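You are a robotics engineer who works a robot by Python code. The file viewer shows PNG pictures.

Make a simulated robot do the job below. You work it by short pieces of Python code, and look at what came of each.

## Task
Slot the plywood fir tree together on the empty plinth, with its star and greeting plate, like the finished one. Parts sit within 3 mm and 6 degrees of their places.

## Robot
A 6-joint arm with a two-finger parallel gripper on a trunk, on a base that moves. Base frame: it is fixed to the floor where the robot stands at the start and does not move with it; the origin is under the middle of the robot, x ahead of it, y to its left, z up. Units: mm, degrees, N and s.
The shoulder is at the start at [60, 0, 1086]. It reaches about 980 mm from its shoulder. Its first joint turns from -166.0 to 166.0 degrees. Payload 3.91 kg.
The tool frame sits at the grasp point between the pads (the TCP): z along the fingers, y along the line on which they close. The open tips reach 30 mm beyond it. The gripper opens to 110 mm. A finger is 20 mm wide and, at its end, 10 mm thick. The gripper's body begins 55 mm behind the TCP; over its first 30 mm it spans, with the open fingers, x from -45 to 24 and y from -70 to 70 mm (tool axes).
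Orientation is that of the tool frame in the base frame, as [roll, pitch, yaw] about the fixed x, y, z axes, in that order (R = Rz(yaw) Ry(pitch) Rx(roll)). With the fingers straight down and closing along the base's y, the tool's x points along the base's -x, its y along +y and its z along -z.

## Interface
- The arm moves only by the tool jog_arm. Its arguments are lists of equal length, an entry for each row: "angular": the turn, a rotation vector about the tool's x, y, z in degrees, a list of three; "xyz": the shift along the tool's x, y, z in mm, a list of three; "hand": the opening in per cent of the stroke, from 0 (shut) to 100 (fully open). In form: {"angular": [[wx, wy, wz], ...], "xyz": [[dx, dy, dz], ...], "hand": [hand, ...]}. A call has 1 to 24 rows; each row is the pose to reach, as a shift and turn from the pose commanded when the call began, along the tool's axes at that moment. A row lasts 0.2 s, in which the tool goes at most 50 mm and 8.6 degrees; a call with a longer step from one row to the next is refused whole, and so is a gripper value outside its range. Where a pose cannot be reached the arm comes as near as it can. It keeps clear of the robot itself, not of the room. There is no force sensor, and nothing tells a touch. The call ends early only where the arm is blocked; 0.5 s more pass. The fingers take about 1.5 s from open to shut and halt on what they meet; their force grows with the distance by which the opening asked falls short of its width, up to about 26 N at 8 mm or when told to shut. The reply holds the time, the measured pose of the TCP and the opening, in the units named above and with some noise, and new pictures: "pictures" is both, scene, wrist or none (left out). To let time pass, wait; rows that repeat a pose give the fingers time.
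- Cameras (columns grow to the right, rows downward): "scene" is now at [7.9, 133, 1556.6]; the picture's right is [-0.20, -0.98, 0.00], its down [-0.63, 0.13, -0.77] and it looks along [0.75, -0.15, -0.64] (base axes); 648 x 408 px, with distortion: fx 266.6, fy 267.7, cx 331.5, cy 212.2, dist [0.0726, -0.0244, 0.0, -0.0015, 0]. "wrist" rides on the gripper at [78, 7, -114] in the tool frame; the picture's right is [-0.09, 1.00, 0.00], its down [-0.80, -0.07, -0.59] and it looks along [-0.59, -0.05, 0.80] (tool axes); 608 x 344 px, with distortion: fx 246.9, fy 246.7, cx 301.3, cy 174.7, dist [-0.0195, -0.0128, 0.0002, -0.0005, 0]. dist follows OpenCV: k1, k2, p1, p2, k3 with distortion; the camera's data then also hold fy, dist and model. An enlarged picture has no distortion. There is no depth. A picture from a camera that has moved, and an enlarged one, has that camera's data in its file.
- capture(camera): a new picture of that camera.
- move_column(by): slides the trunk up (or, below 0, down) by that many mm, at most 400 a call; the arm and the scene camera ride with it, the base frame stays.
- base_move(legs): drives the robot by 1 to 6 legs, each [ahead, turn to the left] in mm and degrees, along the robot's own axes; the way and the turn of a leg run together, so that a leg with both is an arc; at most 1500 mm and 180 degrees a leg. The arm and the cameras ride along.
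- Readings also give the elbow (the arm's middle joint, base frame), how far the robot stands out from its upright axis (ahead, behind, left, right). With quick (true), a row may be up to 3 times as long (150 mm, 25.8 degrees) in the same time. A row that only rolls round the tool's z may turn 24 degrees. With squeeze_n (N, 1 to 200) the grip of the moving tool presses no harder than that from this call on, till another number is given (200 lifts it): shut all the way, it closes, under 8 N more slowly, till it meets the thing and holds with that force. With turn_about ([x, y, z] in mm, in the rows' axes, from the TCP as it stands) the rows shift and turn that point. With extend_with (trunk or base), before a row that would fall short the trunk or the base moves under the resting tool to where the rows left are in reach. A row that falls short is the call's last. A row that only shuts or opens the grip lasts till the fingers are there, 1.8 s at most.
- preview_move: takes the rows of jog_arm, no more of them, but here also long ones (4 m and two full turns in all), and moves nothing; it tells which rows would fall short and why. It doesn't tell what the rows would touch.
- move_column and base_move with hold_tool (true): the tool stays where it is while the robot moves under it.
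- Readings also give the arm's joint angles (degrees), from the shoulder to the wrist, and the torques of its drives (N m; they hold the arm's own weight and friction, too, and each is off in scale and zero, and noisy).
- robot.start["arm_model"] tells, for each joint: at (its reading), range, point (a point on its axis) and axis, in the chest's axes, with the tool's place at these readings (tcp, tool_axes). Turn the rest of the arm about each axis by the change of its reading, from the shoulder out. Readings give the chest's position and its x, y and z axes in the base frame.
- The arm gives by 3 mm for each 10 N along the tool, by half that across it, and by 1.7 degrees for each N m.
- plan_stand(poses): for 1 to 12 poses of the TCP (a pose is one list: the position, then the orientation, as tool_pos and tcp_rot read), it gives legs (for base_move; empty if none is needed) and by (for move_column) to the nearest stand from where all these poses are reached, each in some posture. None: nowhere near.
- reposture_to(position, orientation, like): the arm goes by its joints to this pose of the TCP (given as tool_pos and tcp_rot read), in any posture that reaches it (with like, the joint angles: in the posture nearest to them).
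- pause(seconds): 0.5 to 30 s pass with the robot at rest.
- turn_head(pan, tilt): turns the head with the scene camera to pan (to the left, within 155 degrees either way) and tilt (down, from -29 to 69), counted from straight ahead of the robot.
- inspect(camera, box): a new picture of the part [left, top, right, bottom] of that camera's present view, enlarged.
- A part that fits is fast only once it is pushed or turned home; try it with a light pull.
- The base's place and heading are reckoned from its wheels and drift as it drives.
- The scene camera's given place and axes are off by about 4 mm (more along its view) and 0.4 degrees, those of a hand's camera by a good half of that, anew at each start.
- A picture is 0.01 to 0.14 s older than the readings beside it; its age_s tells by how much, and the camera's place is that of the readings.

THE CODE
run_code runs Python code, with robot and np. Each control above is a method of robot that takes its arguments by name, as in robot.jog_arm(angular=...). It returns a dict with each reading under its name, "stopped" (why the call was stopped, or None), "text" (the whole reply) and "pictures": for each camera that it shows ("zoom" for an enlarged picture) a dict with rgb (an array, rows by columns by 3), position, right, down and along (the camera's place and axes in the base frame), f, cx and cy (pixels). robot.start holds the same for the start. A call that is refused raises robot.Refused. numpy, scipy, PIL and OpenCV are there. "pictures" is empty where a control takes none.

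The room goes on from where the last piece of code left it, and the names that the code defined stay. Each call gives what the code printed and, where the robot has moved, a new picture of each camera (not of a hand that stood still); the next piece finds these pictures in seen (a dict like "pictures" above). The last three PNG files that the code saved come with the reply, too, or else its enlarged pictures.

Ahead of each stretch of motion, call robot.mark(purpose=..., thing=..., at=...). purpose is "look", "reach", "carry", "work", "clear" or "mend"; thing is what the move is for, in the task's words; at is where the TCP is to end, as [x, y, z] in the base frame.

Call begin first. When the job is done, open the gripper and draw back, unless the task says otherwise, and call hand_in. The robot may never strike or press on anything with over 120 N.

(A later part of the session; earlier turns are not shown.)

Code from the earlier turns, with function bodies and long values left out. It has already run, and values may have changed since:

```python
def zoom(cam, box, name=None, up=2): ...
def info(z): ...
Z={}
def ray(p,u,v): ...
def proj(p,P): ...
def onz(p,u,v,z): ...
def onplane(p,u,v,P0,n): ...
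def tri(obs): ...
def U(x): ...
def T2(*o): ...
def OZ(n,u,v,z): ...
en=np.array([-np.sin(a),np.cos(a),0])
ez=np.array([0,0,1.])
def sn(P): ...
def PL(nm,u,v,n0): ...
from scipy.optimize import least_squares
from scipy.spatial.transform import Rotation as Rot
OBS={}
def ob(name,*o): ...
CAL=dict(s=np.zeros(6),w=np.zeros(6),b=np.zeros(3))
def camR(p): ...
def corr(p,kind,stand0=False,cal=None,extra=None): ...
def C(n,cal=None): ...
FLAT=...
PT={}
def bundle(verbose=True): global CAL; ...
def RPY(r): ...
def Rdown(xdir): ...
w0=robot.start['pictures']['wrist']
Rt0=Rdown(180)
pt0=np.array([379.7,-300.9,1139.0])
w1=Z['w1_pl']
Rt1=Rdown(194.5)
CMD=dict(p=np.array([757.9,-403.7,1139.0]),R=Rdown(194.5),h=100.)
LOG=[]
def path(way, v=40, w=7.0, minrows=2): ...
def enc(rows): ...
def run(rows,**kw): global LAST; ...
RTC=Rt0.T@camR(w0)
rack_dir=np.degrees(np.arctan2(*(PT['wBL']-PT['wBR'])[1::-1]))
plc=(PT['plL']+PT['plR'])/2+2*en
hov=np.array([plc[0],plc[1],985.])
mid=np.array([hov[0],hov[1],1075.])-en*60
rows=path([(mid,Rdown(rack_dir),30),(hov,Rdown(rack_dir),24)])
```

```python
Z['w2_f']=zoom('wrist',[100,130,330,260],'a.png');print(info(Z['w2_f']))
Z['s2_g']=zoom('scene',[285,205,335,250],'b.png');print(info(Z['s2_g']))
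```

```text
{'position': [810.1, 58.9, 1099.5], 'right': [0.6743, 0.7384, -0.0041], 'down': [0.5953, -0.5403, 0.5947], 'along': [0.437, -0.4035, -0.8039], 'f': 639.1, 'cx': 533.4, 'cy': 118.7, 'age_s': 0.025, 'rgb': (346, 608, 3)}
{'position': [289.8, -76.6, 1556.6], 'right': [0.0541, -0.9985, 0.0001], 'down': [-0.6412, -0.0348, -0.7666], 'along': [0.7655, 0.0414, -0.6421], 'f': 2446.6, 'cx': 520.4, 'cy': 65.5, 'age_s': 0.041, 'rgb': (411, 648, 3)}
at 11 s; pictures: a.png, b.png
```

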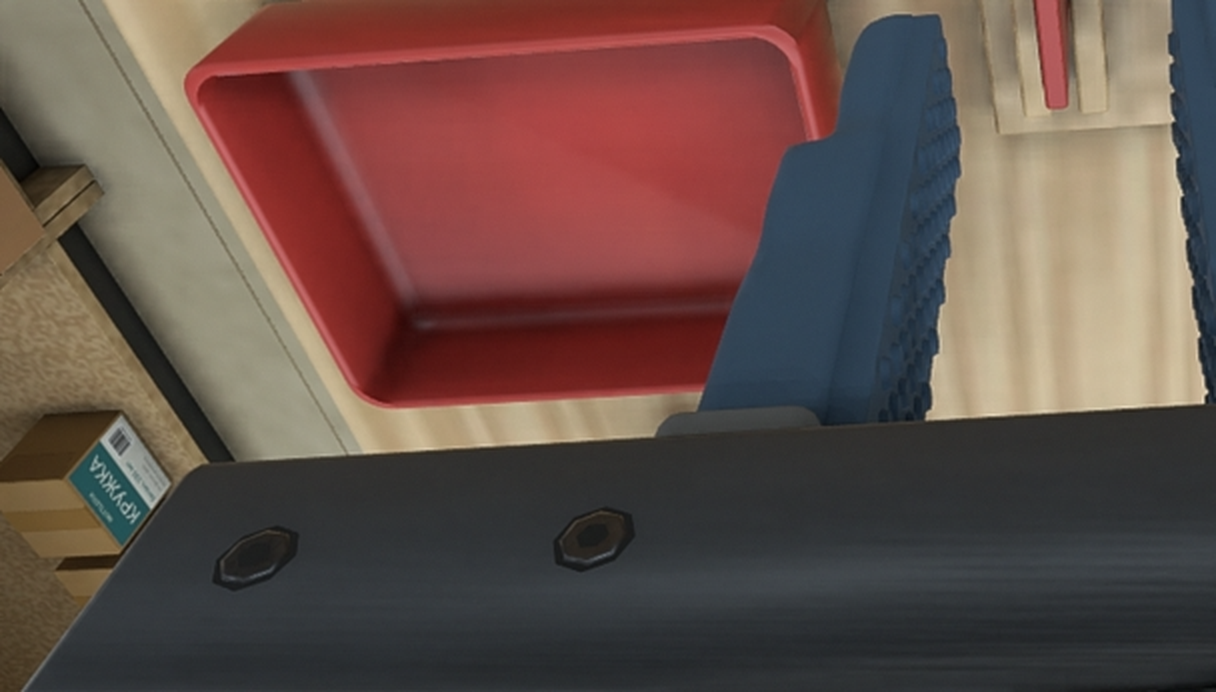

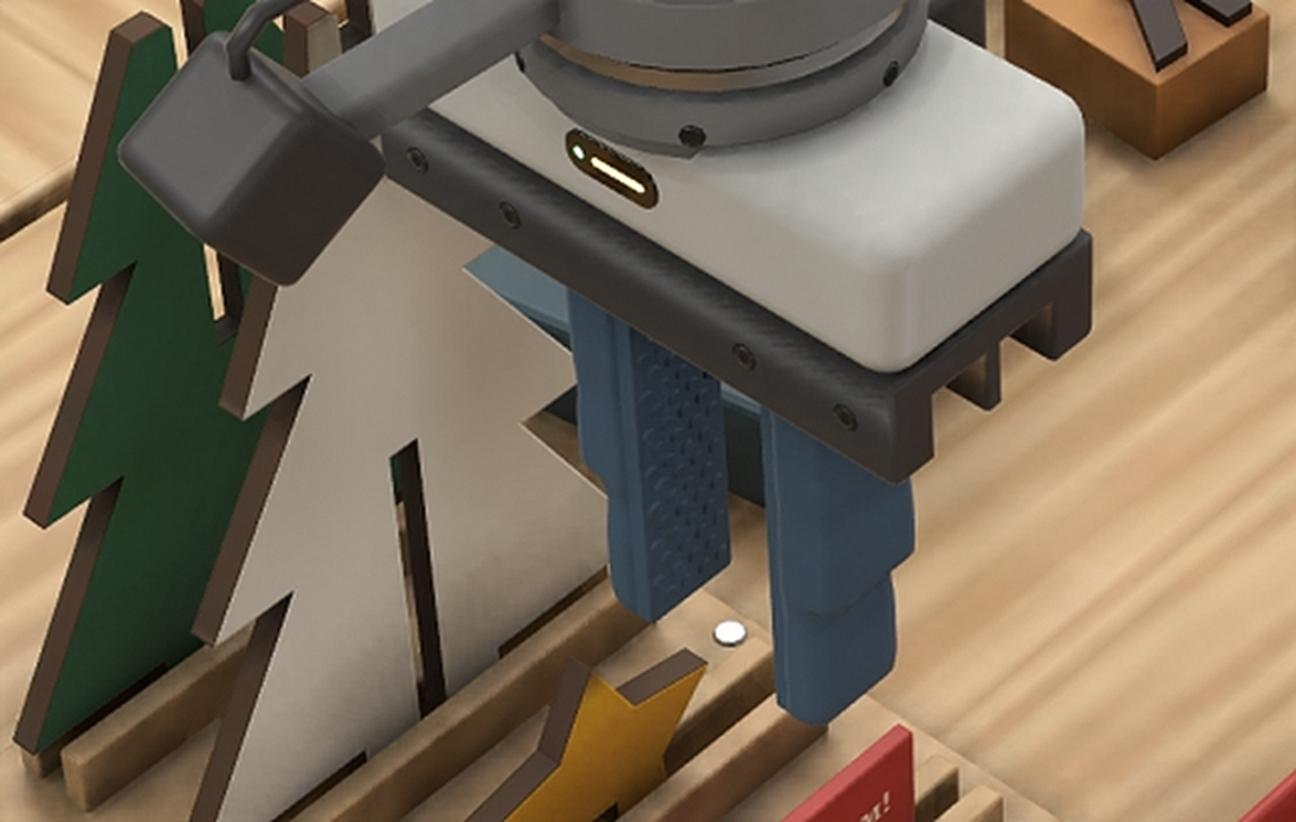

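```python
ob('screw1',('w2_c',59,202)); ob('screw2',('w2_e',854,600),('s2_g',730,632))
ob('wBL',('w2_c',184,204)); ob('w2L',('w2_c',282,312)); ob('w3L',('w2_c',410,487))
ob('gBL',('w2_c',428,181)); ob('g2L',('w2_c',586,284)); ob('g3L',('w2_c',793,457))
ob('wsL',('w2_c',256,615)); ob('wsR',('w2_c',249,649))
ob('wBR',('w2_d',94,103)); ob('w2R',('w2_d',170,188)); ob('w3R',('w2_d',283,289))
ob('wTL',('w2_d',835,475)); ob('wTR',('w2_d',706,629)); ob('gTL',('w2_d',1128,203)); ob('gTR',('w2_d',965,389)); ob('g3R',('w2_d',779,332))
ob('stL',('w2_e',748,121)); ob('stT',('w2_e',765,411),('s2_g',588,668)); ob('stR',('w2_e',736,542),('s2_g',707,663))
ob('plL',('w2_e',379,100)); ob('plR',('w2_e',435,629))
ob('k1',('w2_d',346,389),('s2_g',417,158)); ob('k2',('w2_d',47,406),('s2_g',510,214)); ob('k3',('w2_f',594,539),('s2_g',743,356)); ob('k4',('w2_f',256,557),('s2_g',846,417))
ob('wnL',('w2_d',689,427),('s1_rack',538,100),('s0_rack',526,166),('w1_rack',880,605))
ob('wnR',('w2_d',654,483),('s1_rack',554,90),('s0_rack',538,157),('w1_rack',858,613))
NU={}
def st(n): return n.split('_')[0]
def C(n,cal=None,nu=None):
    cal=dict(cal or CAL); nu=NU if nu is None else nu
    k=n[0]; cal[k]=cal[k]+nu.get(st(n),np.zeros(6))
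    return corr(Z[n],k,n[1:3]=='0_',cal)
def bundle(verbose=True,only=None):
    global CAL
    names=list(OBS)
    X0=np.array([tri([(C(n),U(u),U(v)) for n,u,v in OBS[k]])[0] for k in names])
    used=sorted({o[0] for k in names for o in OBS[k]}); sts=sorted({st(n) for n in used}); m=15+6*len(sts)
    idx={n:([i for i,k in enumerate(names) for o in OBS[k] if o[0]==n],np.array([[U(o[1]),U(o[2])] for k in names for o in OBS[k] if o[0]==n])) for n in used}
    def unpack(x): return dict(s=x[:6],w=x[6:12],b=x[12:15]),dict(zip(sts,x[15:m].reshape(-1,6))),x[m:].reshape(-1,3)
    def res(x):
        cal,nu,P=unpack(x); r=[]
        for n in used: r+=list(((proj(C(n,cal,nu),P[idx[n][0]])-idx[n][1])/0.5).ravel())
        for g in FLAT:
            z=np.array([P[names.index(k)][2] for k in g]); r+=list((z-z.mean())/0.1)
        r+=list(x[:3]/0.3)+list(x[3:6]/np.array([3,3,4]))+list(x[6:9]/0.18)+list(x[9:12]/np.array([1.6,1.6,2.2]))+list(x[12:15]/np.array([15,15,1.5]))
        for s_ in sts: r+=list(nu[s_]/(np.array([.05,.05,.05,.4,.4,.4]) if s_[0]=='w' else np.array([.02,.02,.02,.2,.2,.2])))
        return np.array(r)
    s=least_squares(res,np.r_[CAL['s'],CAL['w'],CAL['b'],np.concatenate([NU.get(k,np.zeros(6)) for k in sts]),X0.ravel()],loss='soft_l1',f_scale=1.5,max_nfev=25)
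    CAL,nu,P=unpack(s.x); NU.update(nu); P=dict(zip(names,P)); PT.update(P)
    sd=np.sqrt(np.diag(np.linalg.inv(s.jac.T@s.jac)))
    print(CAL,'\nsd',sd[:15],'rms',np.sqrt(np.mean(s.fun**2)),'\n',nu)
    for i,k in enumerate(names):
        e=[round(float(np.linalg.norm(proj(C(n),P[k])[0]-[U(u),U(v)])),1) for n,u,v in OBS[k]]
        if verbose or max(e)>2 or (only and k in only): print(k,P[k],sn(P[k]),'sd',sd[m+3*i:m+3+3*i],e)
import time;t0=time.time();bundle();print(time.time()-t0)
```

```text
{'s': array([ 0.06,  0.04,  0.  , -3.09,  2.73,  5.68]), 'w': array([ 0.12, -0.21, -0.09,  2.3 , -0.63, -1.39]), 'b': array([-3.11,  4.79, -0.41])} 
sd [0.06 0.11 0.1  2.2  1.71 3.19 0.06 0.09 0.11 1.36 1.45 2.02 1.1  0.97 0.05] rms 4.586131215396537 
 {'s0': array([ 0.  ,  0.01,  0.  ,  0.04,  0.03, -0.03]), 's1': array([ 0.  , -0.01,  0.01, -0.03,  0.03,  0.07]), 's2': array([-0.  , -0.  , -0.01, -0.03, -0.04, -0.02]), 'w0': array([-0.  , -0.02, -0.01,  0.14,  0.1 ,  0.22]), 'w1': array([ 0.03,  0.02, -0.  , -0.32, -0.24, -0.2 ]), 'w2': array([-0.02, -0.02,  0.  ,  0.24,  0.09, -0.04])}
pa [702.81  96.53 884.77] [504.07 499.17 884.77] sd [1.73 1.66 1.98] [0.8, 0.5, 0.1, 0.2, 0.4]
pb [791.59  10.79 884.83] [626.54 483.91 884.83] sd [1.47 1.41 1.98] [0.5, 0.3, 0.8]
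pc [694.03 -89.21 884.83] [608.57 345.37 884.83] sd [1.57 1.41 1.98] [0.4, 0.3, 0.6]
pd [606.16  -3.1  884.81] [486.6  361.47 884.81] sd [1.83 1.65 1.98] [0.1, 0.1, 0.2]
L0 [694.66  37.67 884.88] [532.89 447.21 884.88] sd [1.68 1.57 1.98] [0.3, 0.4, 0.5]
L1 [732.9    0.75 884.86] [585.63 440.65 884.86] sd [1.56 1.46 1.98] [0.3, 0.3, 0.2]
L2 [728.04  -4.42 884.84] [584.86 433.6  884.84] sd [1.57 1.46 1.98] [0.2, 0.3, 0.3]
L3 [689.78  32.85 884.82] [531.88 440.43 884.82] sd [1.68 1.57 1.98] [0.2, 0.3, 0.3]
S0 [721.48  31.61 884.83] [557.98 458.47 884.83] sd [1.62 1.52 1.98] [0.4, 0.4, 0.2]
S1 [726.39  27.12 884.8 ] [564.61 457.83 884.8 ] sd [1.6  1.52 1.98] [0.9, 0.7, 0.2]
S2 [701.55   1.82 884.83] [559.93 422.68 884.83] sd [1.63 1.51 1.98] [0.1, 0.0, 0.3]
S3 [696.51   6.29 884.87] [553.21 423.23 884.87] sd [1.64 1.52 1.98] [0.6, 0.3, 0.3]
P0 [636.47  -7.55 884.83] [513.51 376.11 884.83] sd [1.76 1.59 1.98] [0.4, 0.5, 0.1]
P1 [689.01 -58.52 884.82] [586.12 366.9  884.82] sd [1.6  1.45 1.98] [0.5, 0.4, 0.1]
P2 [685.54 -62.15 884.87] [585.53 361.91 884.87] sd [1.61 1.45 1.98] [0.5, 0.1, 0.2]
P3 [633.02 -11.26 884.81] [512.98 371.07 884.81] sd [1.76 1.59 1.98] [0.4, 0.5, 0.6]
beige [677.8  169.16 884.81] [440.46 542.24 884.81] sd [1.89 1.83 2.02] [0.2, 0.5, 0.5]
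black [500.42 215.26 884.92] [270.93 472.6  884.92] sd [2.28 2.16 2.02] [0.4, 0.3]
gear [925.02 225.49 874.23] [604.33 735.73 874.23] sd [1.64 1.74 2.04] [0.7, 0.2, 0.2, 0.5]
blue [791.7   73.5  891.17] [588.98 534.13 891.17] sd [1.55 1.51 2.  ] [0.3, 0.5, 0.8]
screw1 [857.59  94.24 870.24] [629.22 590.27 870.24] sd [1.46 1.49 2.  ] [0.5, 0.3, 1.7, 1.9]
screw2 [951.62  21.99 869.88] [747.79 588.95 869.88] sd [1.23 1.27 2.01] [0.6, 0.2, 0.4, 0.5]
f1 [680.3  290.6  884.86] [369.54 640.86 884.86] sd [2.04 2.08 1.98] [0.5, 0.3, 0.4]
f2 [757.38 175.26 884.86] [500.43 594.89 884.86] sd [1.76 1.77 1.98] [1.5, 0.9, 0.7]
fw [809.44 203.15 885.95] [525.32 648.46 885.95] sd [1.78 1.77 2.04] [0.6, 0.2, 0.7]
plL [834.42  25.28 909.64] [652.09 521.22 909.64] sd [1.4  1.37 1.97] [0.8, 2.3, 0.0, 0.3]
plR [890.84 -18.39 909.62] [723.44 520.18 909.62] sd [1.25 1.24 1.97] [1.6, 1.6, 2.1, 0.1]
stT [889.37  38.13 923.67] [688.32 564.49 923.67] sd [1.32 1.34 1.97] [2.2, 0.9, 0.1, 0.6, 1.2]
stR [911.98  20.67 902.95] [716.89 564.1  902.95] sd [1.27 1.29 1.98] [1.0, 0.4, 0.1, 0.4, 0.5]
stL [867.14  55.43 902.52] [660.16 564.98 902.52] sd [1.38 1.39 1.98] [0.5, 0.5, 0.3, 0.1]
wBL [871.21 108.98 885.77] [631.26 610.25 885.77] sd [1.46 1.5  2.01] [0.9, 0.2, 0.7, 0.2]
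wBR [962.34  38.61 885.81] [746.39 608.68 885.81] sd [1.27 1.3  2.01] [1.3, 1.5, 0.7, 0.3]
w2L [880.09 102.28 935.59] [642.39 610.22 935.59] sd [1.43 1.46 1.99] [0.4, 0.5, 0.5, 0.3]
w2R [954.06  44.82 935.61] [736.04 608.68 935.61] sd [1.27 1.3  1.99] [0.5, 0.3, 0.2, 0.1]
w3L [890.11  94.31 980.68] [655.18 609.86 980.68] sd [1.41 1.43 1.98] [0.5, 0.4, 0.8, 0.3]
w3R [943.5   52.98 980.73] [722.69 608.87 980.73] sd [1.28 1.31 1.98] [0.4, 0.8, 0.3, 0.3]
wsL [914.55  75.49 949.43] [686.03 609.48 949.43] sd [1.35 1.38 1.99] [0.4, 0.2, 0.3, 0.3]
wsR [919.79  71.69 949.24] [692.5  609.59 949.24] sd [1.34 1.37 1.99] [0.4, 0.4, 0.2, 0.3]
wTL [ 909.22   79.84 1051.13] [ 679.15  609.76 1051.13] sd [1.35 1.37 1.97] [0.5, 0.8, 0.4, 0.1]
wTR [ 924.62   67.66 1051.41] [ 698.78  609.27 1051.41] sd [1.32 1.34 1.98] [0.9, 0.3, 0.4, 0.3]
g3L [916.59 129.22 981.66] [655.4  653.68 981.66] sd [1.49 1.5  2.03] [0.6, 0.4, 0.1]
g2L [907.14 137.52 936.  ] [642.86 654.64 936.  ] sd [1.47 1.53 2.01] [0.8, 0.3, 1.0, 0.5]
gBL [898.76 144.13 885.71] [632.19 654.89 885.71] sd [1.48 1.56 2.01] [0.9, 1.3, 0.7, 0.9]
gTL [ 935.63  116.77 1024.82] [ 678.1   655.15 1024.82] sd [1.51 1.45 2.01] [0.5, 0.4, 0.3]
gTR [ 953.23  101.94 1025.63] [ 701.07  653.86 1025.63] sd [1.35 1.4  1.98] [0.7, 0.9, 0.2, 0.3]
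g3R [994.89 103.14 988.23] [733.68 679.83 988.23] sd [1.75 2.76 3.79] [37.8, 26.7, 6.4]
k1 [ 880.35   57.   1048.53] [ 669.78  574.16 1048.53] sd [1.94 1.36 2.22] [0.1, 1.2]
k2 [ 868.68   39.7  1047.56] [ 670.83  553.32 1047.56] sd [3.08 1.67 3.15] [0.4, 4.0]
k3 [ 835.36    0.66 1050.17] [ 667.63  502.1  1050.17] sd [1.39 1.3  1.97] [0.2, 0.6]
k4 [ 822.69  -16.01 1050.12] [ 667.51  481.16 1050.12] sd [1.39 1.29 1.96] [0.1, 0.3]
wnL [ 914.51   75.85 1040.85] [ 685.77  609.74 1040.85] sd [1.34 1.36 1.97] [0.3, 0.9, 0.7, 0.2]
wnR [ 919.11   71.49 1041.57] [ 692.07  609.02 1041.57] sd [1.33 1.35 1.97] [0.2, 0.6, 0.5, 0.3]
25.018629550933838
at 11 s; pictures: none, as the robot has not moved
```

```python
OBS['g3R']=OBS['g3R'][:2]
t0=time.time();bundle(False,only=['k1','k2','k3','k4','plL','plR','pa','pc','wTL','wTR','gTL','gTR','stT','stL','stR','wBL','wBR','gBL']);print(time.time()-t0)
RTC=(Rt0.T@camR(w0)+Rt1.T@camR(w1))/2; u_,_,v_=np.linalg.svd(RTC); RTC=u_@v_
PTC=np.array([78.1,6.8,-113.8])
def tool_of(p):
    R=camR(p)@RTC.T; return np.array(p['position'])-R@PTC,R
tp,tR=tool_of(Z['w2_a'])
print('tool',tp,LAST['tool_pos'])
for k in ['k1','k2','k3','k4','plL','plR']: print(k,tR.T@(PT[k]-tp))
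# finger tips in tool frame, assuming x=+10 face
for q in [(305,517),(586,493)]:
    print(tR.T@(onplane(C('w2_e'),U(q[0]),U(q[1]),tp+10*tR[:,0],tR[:,0])-tp))
```

```text
{'s': array([ 0.06, -0.11, -0.08, -0.25,  2.54,  3.84]), 'w': array([ 0.12, -0.12, -0.21,  0.82, -0.19, -2.9 ]), 'b': array([-2.99,  3.77, -0.4 ])} 
sd [0.06 0.1  0.09 1.89 1.71 3.34 0.06 0.08 0.1  1.13 1.4  2.26 1.09 0.89 0.05] rms 0.817134085811034 
 {'s0': array([-0.  ,  0.01, -0.  ,  0.05,  0.03, -0.03]), 's1': array([ 0.  , -0.01,  0.  , -0.08,  0.02,  0.03]), 's2': array([ 0.  ,  0.  , -0.  ,  0.03, -0.04,  0.  ]), 'w0': array([ 0.  , -0.01, -0.01,  0.18,  0.07,  0.2 ]), 'w1': array([ 0.05,  0.03,  0.01, -0.21, -0.18, -0.2 ]), 'w2': array([-0.04, -0.03, -0.01,  0.08,  0.09, -0.07])}
pa [701.19  95.27 886.32] [503.53 497.2  886.32] sd [1.65 1.52 2.09] [0.8, 0.5, 0.2, 0.2, 0.4]
pc [692.91 -90.47 886.37] [608.43 343.69 886.37] sd [1.53 1.25 2.09] [0.4, 0.3, 0.5]
plL [833.06  24.43 911.1 ] [651.52 519.72 911.1 ] sd [1.33 1.28 2.1 ] [0.8, 2.3, 0.1, 0.3]
plR [889.64 -19.11 911.08] [722.91 518.88 911.08] sd [1.19 1.16 2.1 ] [1.6, 1.6, 1.9, 0.0]
stT [888.01  37.4  925.12] [687.67 563.08 925.12] sd [1.24 1.26 2.11] [2.2, 0.9, 0.1, 0.5, 0.8]
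stR [910.67  19.97 904.39] [716.25 562.76 904.39] sd [1.19 1.22 2.11] [1.1, 0.5, 0.0, 0.3, 0.5]
stL [865.72  54.67 903.97] [659.48 563.52 903.97] sd [1.3  1.31 2.11] [0.5, 0.5, 0.4, 0.1]
wBL [869.64 108.24 887.24] [630.45 608.71 887.24] sd [1.36 1.43 2.13] [0.9, 0.2, 0.7, 0.1]
wBR [961.    38.11 887.28] [745.61 607.48 887.28] sd [1.18 1.25 2.13] [1.2, 1.6, 0.6, 0.4]
wTL [ 907.81   79.27 1052.6 ] [ 678.36  608.45 1052.6 ] sd [1.27 1.3  2.15] [0.3, 0.8, 0.4, 0.0]
wTR [ 923.26   67.12 1052.88] [ 698.02  608.02 1052.88] sd [1.23 1.26 2.15] [0.7, 0.1, 0.3, 0.2]
gBL [897.11 143.46 887.17] [631.27 653.37 887.17] sd [1.37 1.5  2.13] [0.9, 1.2, 0.7, 0.9]
gTL [ 933.72  116.12 1026.51] [ 676.96  653.48 1026.51] sd [1.41 1.39 2.18] [0.5, 0.5, 0.2]
gTR [ 951.76  101.5  1027.09] [ 700.17  652.63 1027.09] sd [1.25 1.34 2.15] [0.5, 0.8, 0.1, 0.3]
k1 [ 878.96   56.34 1049.99] [ 669.06  572.8  1049.99] sd [1.55 1.26 2.22] [0.0, 0.0]
k2 [ 865.82   39.59 1050.36] [ 668.61  551.52 1050.36] sd [1.37 1.24 2.17] [0.0, 0.1]
k3 [ 834.16   -0.45 1051.45] [ 667.34  500.48 1051.45] sd [1.32 1.19 2.14] [0.2, 0.5]
k4 [ 821.46  -17.17 1051.45] [ 667.22  479.49 1051.45] sd [1.33 1.17 2.13] [0.0, 0.1]
21.76553988456726
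tool [867.76   5.73 985.73] [867.5, 5.5, 985.9]
k1 [ 21.81  46.76 -64.46]
k2 [ 22.09  25.47 -64.74]
k3 [ 22.96 -25.58 -65.61]
k4 [ 22.92 -46.57 -65.52]
plL [38.93 -5.86 74.66]
plR [-32.46  -6.15  74.67]
[ 10.   -14.7   26.99]
[10.   14.21 27.51]
at 11 s; pictures: none, as the robot has not moved
```

```python
def actual():
    w=robot.capture(camera='wrist')['pictures']['wrist']
    return tool_of(w)
tp,tR=actual()
bias=tp-CMD['p']; print('bias',bias)
d=PT['plL']-PT['plR']; plate_dir=np.degrees(np.arctan2(d[1],d[0])); print(plate_dir)
Rg=Rdown(plate_dir)
plc=(PT['plL']+PT['plR'])/2+2*Rg[:,1]
g=np.array([plc[0],plc[1],923.])-bias
robot.mark(purpose='reach',thing='greeting plate',at=(g+bias).round(0).tolist())
rows=path([(g+[0,0,30],Rg,20),(g,Rg,16)],v=25)
rows+= [(g,Rg,0)]
r=run(rows)
Z['w3_a']=zoom('wrist',[200,60,400,215],'a.png')
Z['s3_a']=zoom('scene',[290,225,345,275],'b.png')
```

```text
bias [1.89 0.28 0.73]
142.42032093591206
t 13.0 cmd [860.68   3.97 922.27] read-cmd (tool axes) [ 1.1   0.96 -0.73] [ 0.1  -0.3  -0.18] grip 2.9
  cam in cmd frame [  78.93    7.32 -113.73] [ 0.01 -0.24 -0.16]
  q [-7.7, 35.2, 0.0, 105.6, -0.5, 39.1, 59.9] tau [0.52, -21.19, -0.2, -5.81, -0.1, 0.13, 0.01] chest [316.2, -206.8, 1087.3]
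at 13 s; pictures: scene, wrist, a.png, b.png
```

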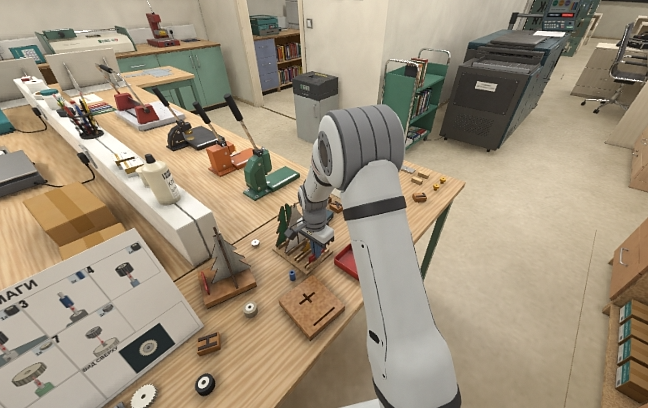

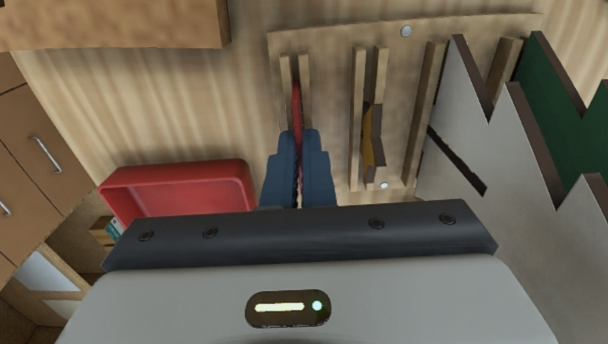

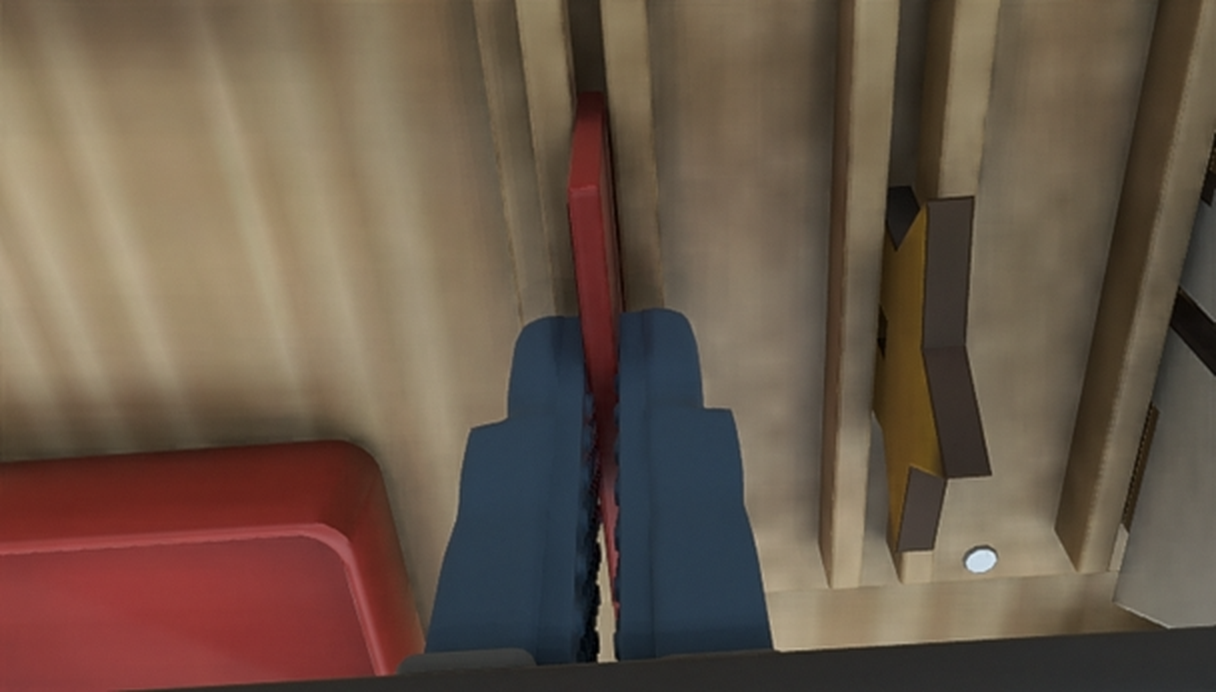

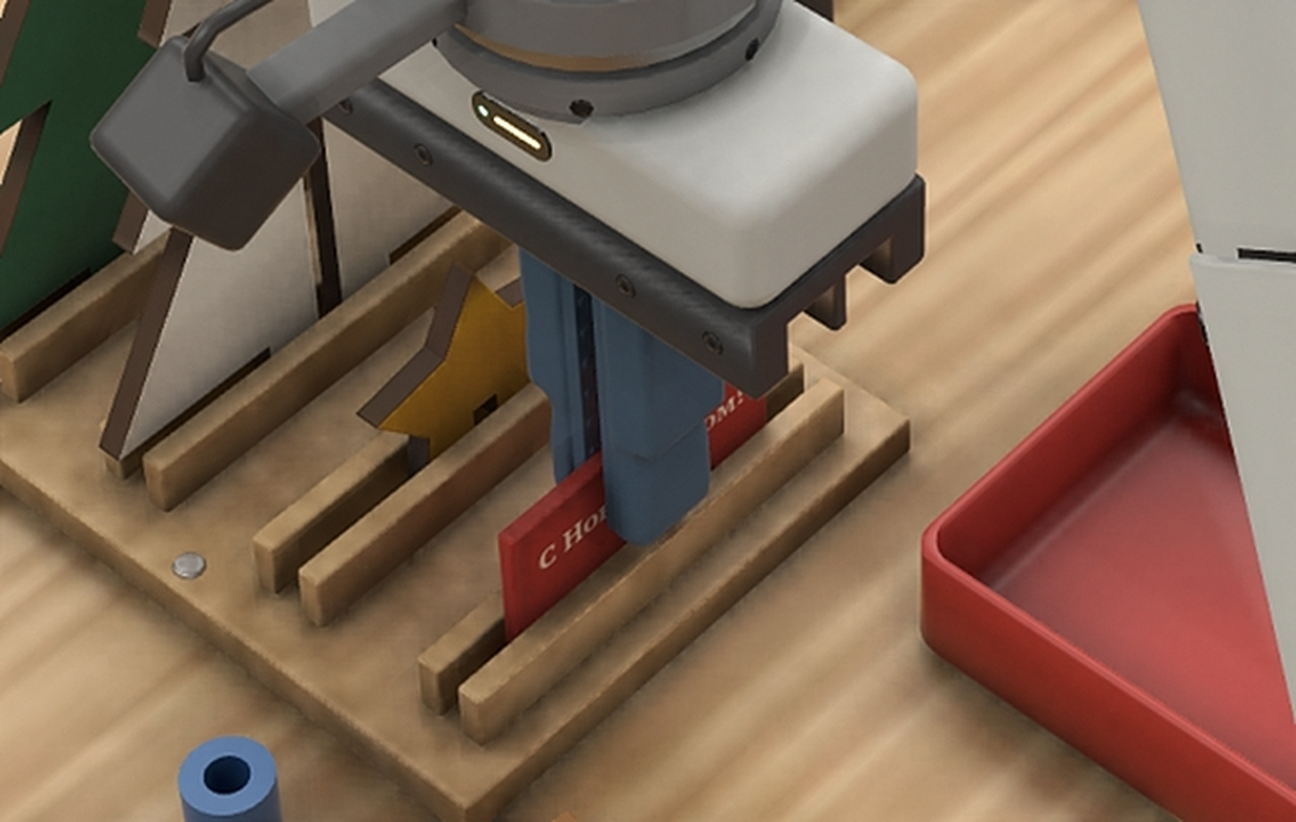

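```python
def ang(d): return np.degrees(np.arctan2(d[1],d[0]))
slotc=np.mean([PT[k] for k in ('P0','P1','P2','P3')],0)
pl_dir=np.mean([ang(PT['P0']-PT['P1']),ang(PT['P3']-PT['P2']),ang(PT['pa']-PT['pb']),ang(PT['pd']-PT['pc']),ang(PT['pa']-PT['pd'])+90,ang(PT['pb']-PT['pc'])+90])
print(slotc,pl_dir)
Rp=Rdown(pl_dir)
tgt=np.array([slotc[0],slotc[1],slotc[2]+52+8])
robot.mark(purpose='carry',thing='greeting plate',at=[round(slotc[0]),round(slotc[1]),923])
p0=CMD['p'].copy()
u=(tgt-p0); u[2]=0; u/=np.linalg.norm(u)
rows=path([(p0+[0,0,28],CMD['R'],0),(p0+[0,0,45]+u*20,CMD['R'],0),(tgt+[0,0,20]-u*20,Rp,0),(tgt,Rp,0)],v=30)
r=run(rows)
Z['w4_a']=zoom('wrist',[230,40,370,150],'a.png')
Z['s4_a']=zoom('scene',[296,290,350,342],'b.png')
```

```text
[659.74 -36.24 886.38] 135.9860599944347
t 15.6 cmd [659.74 -36.24 946.38] read-cmd (tool axes) [-0.39  0.99 -0.22] [ 0.1  -0.2  -0.31] grip 2.9
  cam in cmd frame [  78.      7.43 -114.42] [-0.03 -0.34 -0.28]
  q [-14.2, 13.2, 0.0, 140.5, -0.5, 26.2, 72.9] tau [-0.04, -11.74, -0.34, -4.53, 0.05, 0.1, 0.11] chest [316.1, -206.8, 1087.3]
at 16 s; pictures: scene, wrist, a.png, b.png
```

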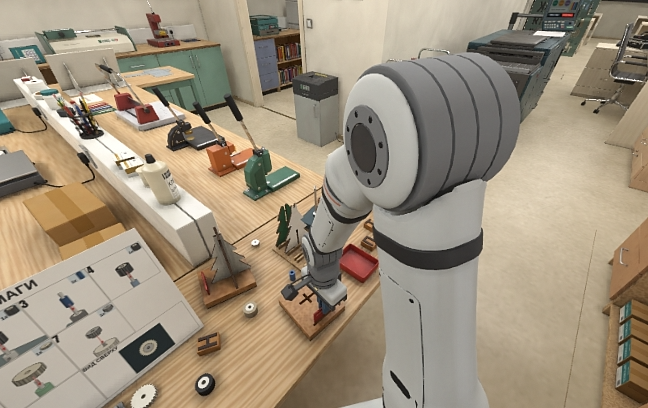

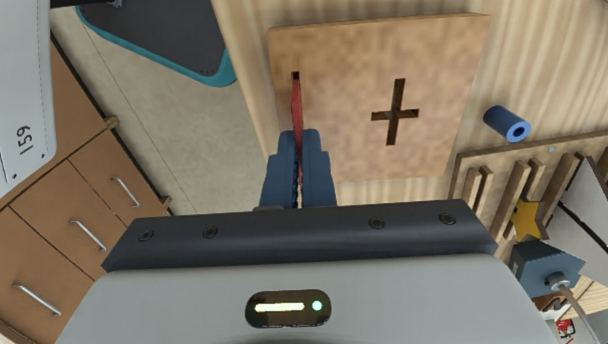

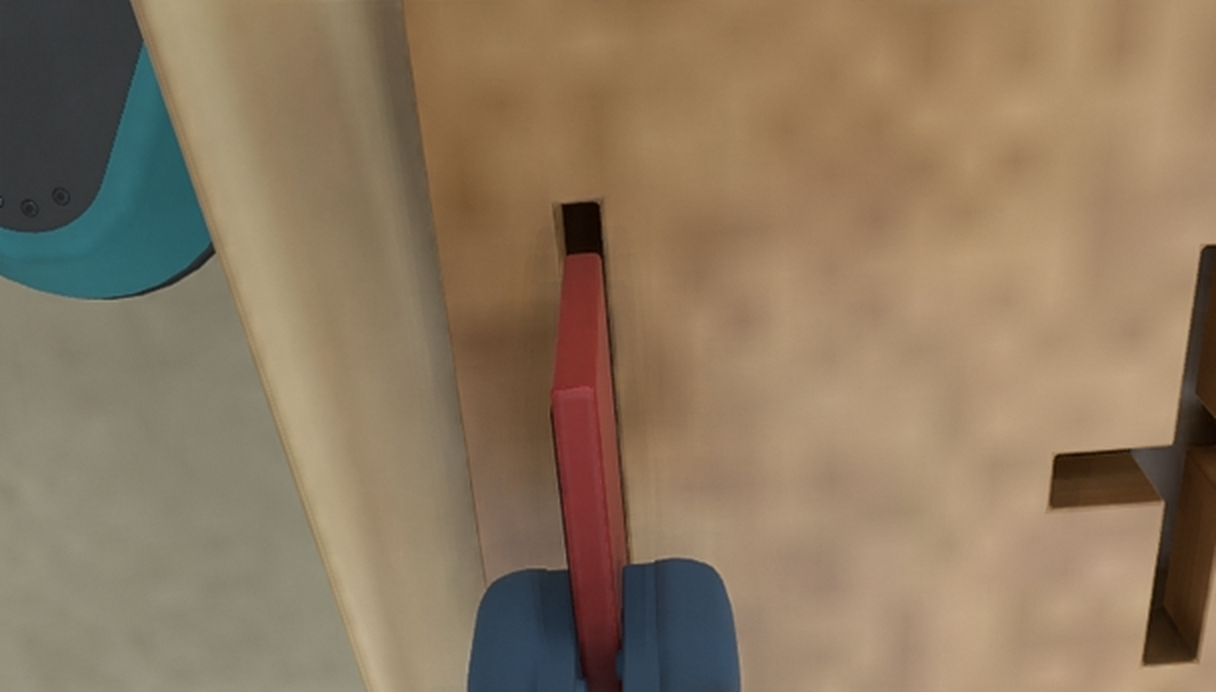

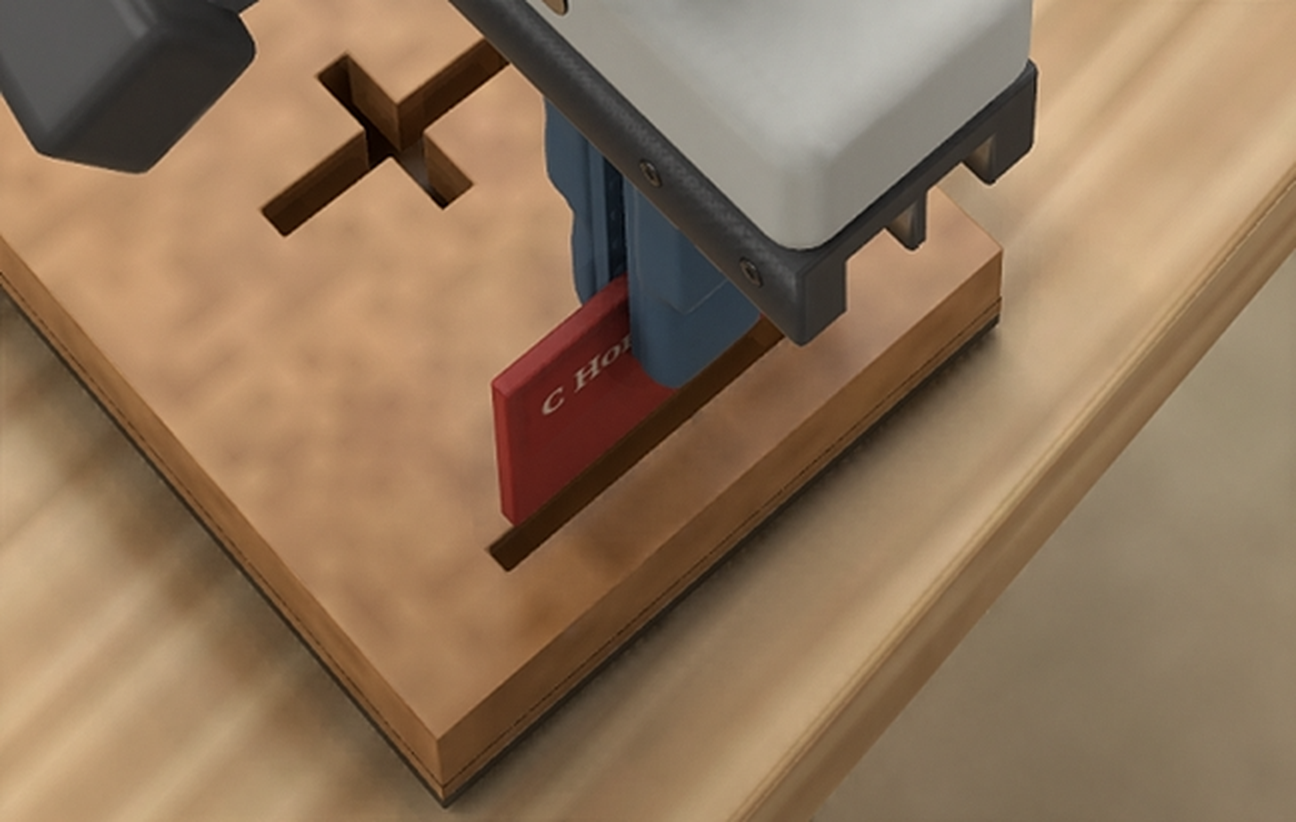

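```python
Z['w4_b']=zoom('wrist',[255,5,500,190],'a.png')
Z['w4_c']=zoom('wrist',[266,64,326,124],'b.png')
Z['s4_b']=zoom('scene',[303,308,333,332],'c.png')
```

```text
at 16 s; pictures: a.png, b.png, c.png
```

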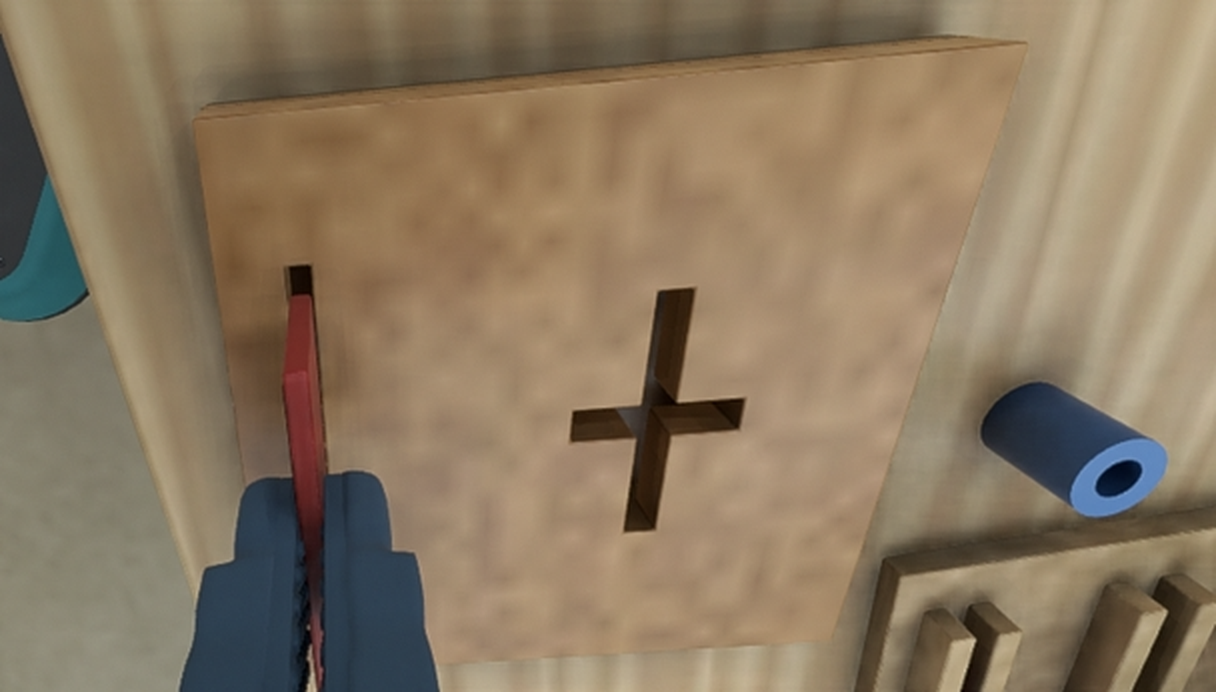

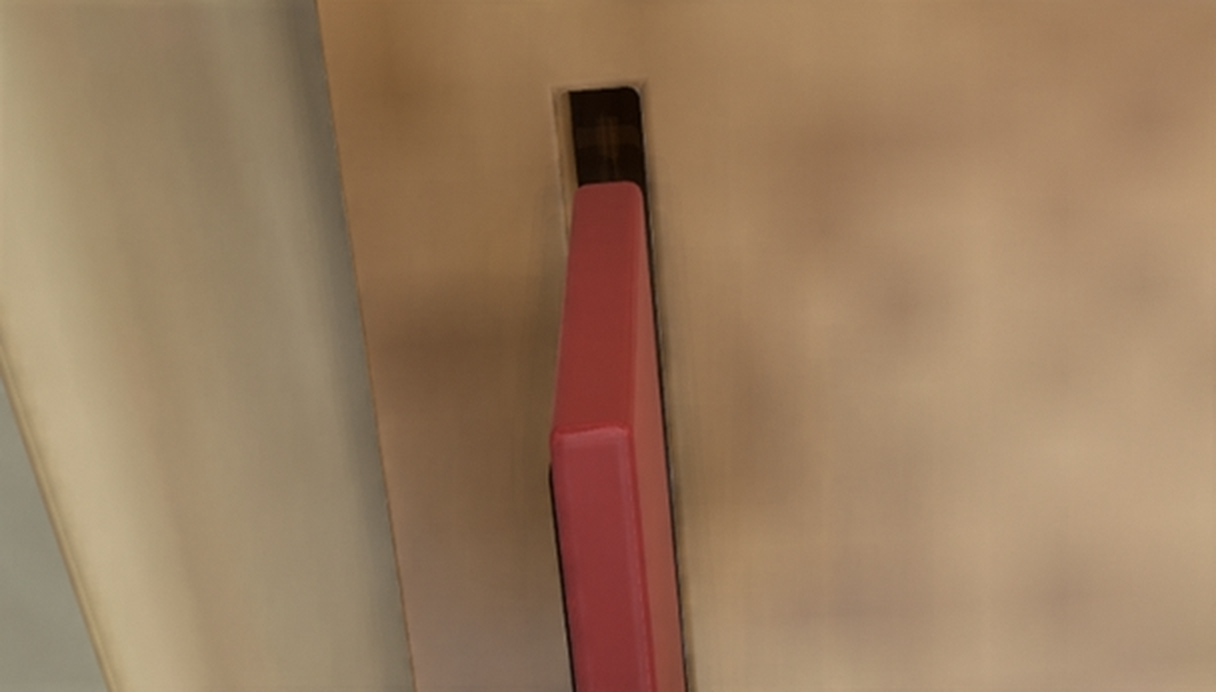

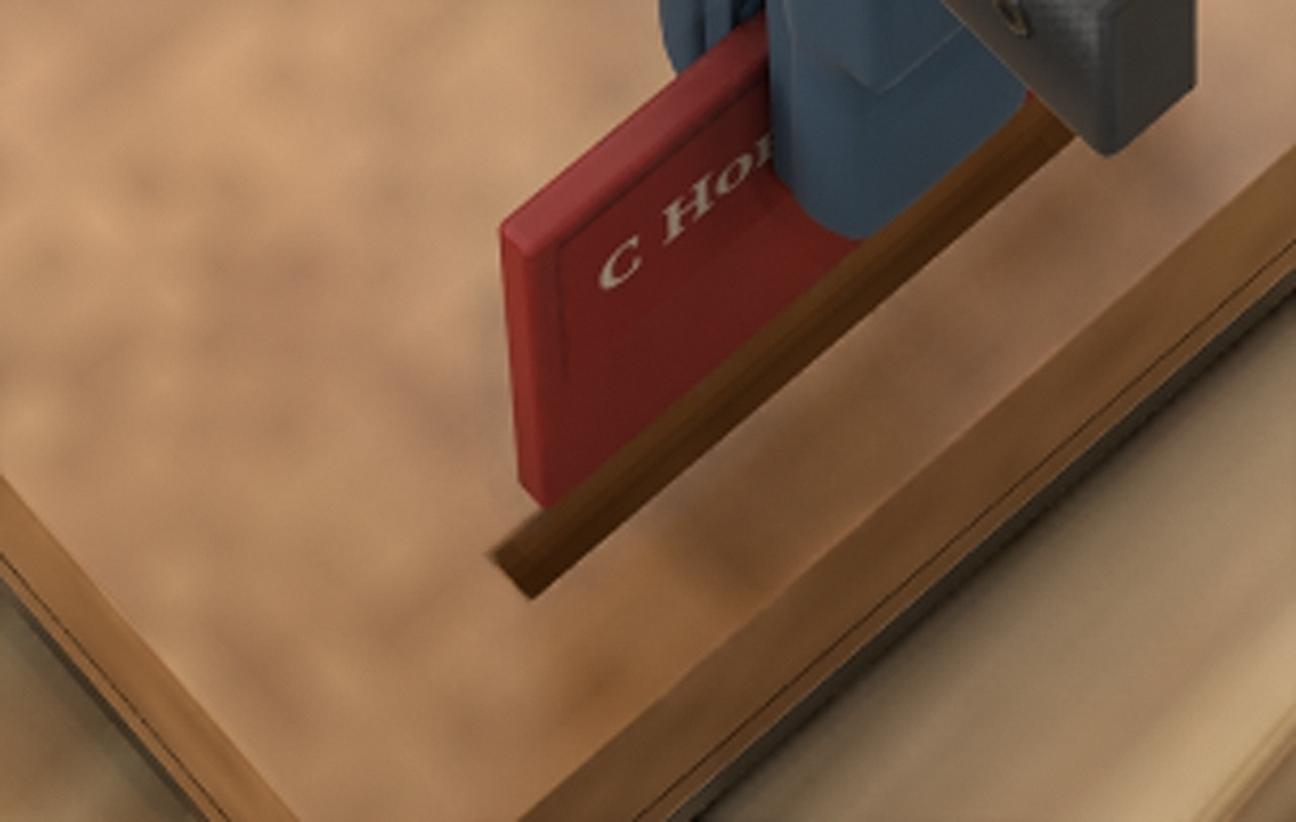

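```python
def repose(dst,src,like):
    q={k:v for k,v in Z[src].items() if k!='rgb'}
    for k in ('position','right','down','along'): q[k]=Z[like][k]
    Z[dst]=q
for s_ in ('w3','w4'):
    repose(s_+'_kd','w2_d',s_+'_a'); repose(s_+'_kf','w2_f',s_+'_a')
ob('k2_3',('w3_kd',47,406),('s3_a',422,154)); ob('k3_3',('w3_kf',594,539),('s3_a',625,286)); ob('k4_3',('w3_kf',256,557),('s3_a',713,343))
ob('k3_4',('w4_kf',594,539),('s4_a',651,173)); ob('k4_4',('w4_kf',256,557),('s4_a',750,270))
ob('stL',('w3_a',928,200),('s3_a',377,428)); ob('stT',('w3_a',945,478),('s3_a',475,274)); ob('stR',('w3_a',897,551)); ob('screw2',('w3_a',980,559)); ob('screw1',('s3_a',188,565))
ob('pa',('w4_b',1027,43)); ob('pd',('w4_b',195,120),('s4_a',439,738)); ob('pb',('w4_b',833,640)); ob('pc',('s4_a',1004,248))
ob('L0',('w4_b',696,288),('s4_a',260,209)); ob('L3',('w4_b',657,291),('s4_a',285,238)); ob('L1',('w4_b',656,530)); ob('L2',('w4_b',623,532))
ob('S0',('w4_b',746,397),('s4_a',316,75)); ob('S1',('w4_b',741,429),('s4_a',347,52)); ob('S2',('w4_b',569,442),('s4_a',474,185)); ob('S3',('w4_b',572,411),('s4_a',444,210))
ob('P0',('w4_c',641,85),('s4_b',488,556)); ob('P3',('w4_c',555,91),('s4_b',531,602))
ob('blue',('w4_b',1118,478))
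ob('hb0',('w4_c',641,180),('s4_b',518,484)); ob('hb3',('w4_c',576,185),('s4_b',545,511))
ob('ht0',('w4_c',632,427),('s4_b',498,226)); ob('ht3',('w4_c',551,432),('s4_b',529,254))
t0=time.time();bundle(False,only=['pa','pb','pc','pd','P0','P3','P1','P2','hb0','hb3','ht0','ht3']);print(time.time()-t0)
def plinth_frame():
    global pl_dir,ex,ey,cross
    pl_dir=np.mean([ang(PT['pa']-PT['pb']),ang(PT['pd']-PT['pc']),ang(PT['pa']-PT['pd'])+90,ang(PT['pb']-PT['pc'])+90])
    Rp=Rdown(pl_dir); ex,ey=Rp[:,0],Rp[:,1]
    cross=np.mean([PT[k] for k in ('L0','L1','L2','L3','S0','S1','S2','S3')],0)
def pf(P): d=np.array(P)-cross; return np.array([d@ex,d@ey,d[2]])
plinth_frame(); print(pl_dir,cross)
for k in ['pa','pb','pc','pd','L0','L1','L2','L3','S0','S1','S2','S3','P0','P1','P2','P3','hb0','hb3','ht0','ht3']: print(k,pf(PT[k]))
tp,tR=tool_of(Z['w4_a']); print('tool',pf(tp),np.degrees(Rot.from_matrix(Rdown(pl_dir).T@tR).as_rotvec()))
for k in ['hb0','hb3','ht0','ht3','k3_4','k4_4']: print(k,tR.T@(PT[k]-tp))
```

```text
{'s': array([ 0.02, -0.08, -0.06, -0.73,  1.86,  4.79]), 'w': array([ 0.15, -0.1 , -0.17,  1.  , -0.03, -2.15]), 'b': array([-2.62,  3.78, -0.4 ])} 
sd [0.05 0.08 0.08 1.5  1.57 2.29 0.06 0.07 0.08 0.94 1.23 1.81 0.74 0.71 0.04] rms 0.7897280386847473 
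 {'s0': array([ 0.  ,  0.01, -0.  ,  0.06,  0.01, -0.04]), 's1': array([ 0.  , -0.  ,  0.  , -0.02,  0.02,  0.07]), 's2': array([-0.  ,  0.01, -0.  ,  0.08, -0.01,  0.01]), 's3': array([-0.  , -0.01, -0.  , -0.05, -0.02, -0.01]), 's4': array([-0.  , -0.01,  0.  , -0.07,  0.01, -0.03]), 'w0': array([ 0.  , -0.  , -0.01,  0.23,  0.08,  0.17]), 'w1': array([ 0.07,  0.02,  0.01, -0.24, -0.17, -0.22]), 'w2': array([-0.04, -0.05, -0.02,  0.06,  0.13, -0.35]), 'w3': array([-0.04,  0.02,  0.03,  0.06,  0.16, -0.1 ]), 'w4': array([ 0.03,  0.  , -0.02, -0.05, -0.21,  0.49])}
pa [701.67  95.26 886.38] [503.92 497.48 886.38] sd [1.04 1.03 1.95] [0.7, 0.7, 0.1, 0.2, 0.5, 0.2]
pb [790.64   9.78 886.43] [626.39 482.54 886.43] sd [0.9  0.88 1.95] [0.4, 0.4, 1.0, 0.6]
pc [693.41 -90.37 886.45] [608.77 344.08 886.45] sd [0.97 0.92 1.95] [0.6, 0.4, 0.4, 0.6]
pd [605.24  -4.54 886.44] [486.73 359.77 886.44] sd [1.1  1.05 1.95] [0.1, 0.1, 0.3, 0.9, 0.5]
P0 [635.69  -8.85 886.47] [513.66 374.6  886.47] sd [1.06 1.01 1.95] [0.7, 0.2, 0.3, 0.4, 1.0]
P1 [688.19 -59.73 886.43] [586.2  365.43 886.43] sd [0.98 0.94 1.95] [0.5, 0.3, 0.2]
P2 [684.73 -63.36 886.47] [585.61 360.46 886.47] sd [0.99 0.94 1.95] [0.5, 0.1, 0.2]
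P3 [632.1  -12.55 886.39] [513.02 369.49 886.39] sd [1.06 1.01 1.95] [0.6, 0.2, 0.7, 0.2, 0.3]
plL [833.4   24.37 910.98] [651.83 519.87 910.98] sd [0.86 0.86 1.96] [0.8, 2.3, 0.1, 0.3]
stT [888.28  37.24 924.96] [687.99 563.12 924.96] sd [0.83 0.83 1.97] [2.2, 0.8, 0.2, 0.5, 1.0, 0.3, 0.8]
hb0 [637.89 -11.29 894.29] [516.89 373.97 894.29] sd [1.05 1.   1.97] [0.3, 0.4]
hb3 [635.11 -13.76 895.38] [516.14 370.33 895.38] sd [1.06 1.   1.96] [0.1, 0.1]
ht0 [637.93 -11.38 934.  ] [516.98 373.92 934.  ] sd [1.05 0.99 1.96] [0.2, 0.4]
ht3 [635.22 -13.94 934.53] [516.34 370.25 934.53] sd [1.06 1.   1.98] [0.7, 1.4]
47.62905168533325
135.93762719038457 [710.39  15.45 886.45]
pa [61.77 51.29 -0.06]
pb [-61.61  51.74  -0.01]
pc [-61.39 -87.84  -0.  ]
pd [ 61.66 -87.49  -0.01]
L0 [26.54  3.49  0.05]
L1 [-26.54   3.6    0.01]
L2 [-26.62  -3.59   0.  ]
L3 [26.66 -3.62 -0.01]
S0 [ 3.3  17.71 -0.02]
S1 [-3.49 17.87 -0.05]
S2 [ -3.32 -17.64  -0.  ]
S3 [  3.47 -17.84   0.02]
P0 [ 36.78 -69.41   0.02]
P1 [-36.33 -69.46  -0.02]
P2 [-36.37 -74.47   0.03]
P3 [ 36.78 -74.57  -0.06]
hb0 [ 33.5  -69.63   7.84]
hb3 [ 33.79 -73.34   8.93]
ht0 [ 33.41 -69.67  47.55]
ht3 [ 33.58 -73.4   48.08]
tool [ -0.36 -71.29  61.02] [-0.04 -0.34 -0.33]
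hb0 [34.17  1.82 52.98]
hb3 [34.47 -1.89 51.88]
ht0 [33.84  1.8  13.26]
ht3 [34.03 -1.92 12.73]
k3_4 [ 22.76 -25.31 -64.68]
k4_4 [ 23.01 -45.85 -64.87]
at 16 s; pictures: none, as the robot has not moved
```

```python
def nudge(dx,dy,dz,rot=(0,0,0),h=None,v=12,frame=None,minrows=2,**kw):
    F=frame if frame is not None else np.stack([ex,ey,ez],1)
    p=CMD['p']+F@np.array([dx,dy,dz]); R=CMD['R']@Rot.from_rotvec(np.radians(rot)).as_matrix()
    return run(path([(p,R,CMD['h'] if h is None else h)],v=v,minrows=minrows),**kw)
r=nudge(2.4,-0.7,-6.2,rot=(0,0,0.33))
Z['w5_c']=zoom('wrist',[266,64,326,124],'b.png')
Z['s5_b']=zoom('scene',[303,308,333,332],'c.png')
tp,tR=tool_of(Z['w5_c']); print('tool',pf(tp),np.degrees(Rot.from_matrix(Rdown(pl_dir).T@tR).as_rotvec()))
```

```text
t 16.4 cmd [657.52 -35.07 940.18] read-cmd (tool axes) [-0.28 -0.61  0.88] [-0.   -0.3  -0.14] grip 2.9
  cam in cmd frame [  78.41    6.94 -114.52] [ 0.05 -0.32 -0.11]
  q [-14.6, 14.1, 0.0, 141.0, -0.5, 24.8, 73.8] tau [0.96, -11.99, -0.34, -3.99, 0.04, -0.01, 0.02] chest [316.1, -206.8, 1087.3]
tool [  2.51 -72.87  54.9 ] [ 0.05 -0.32  0.17]
at 16 s; pictures: scene, wrist, b.png, c.png
```

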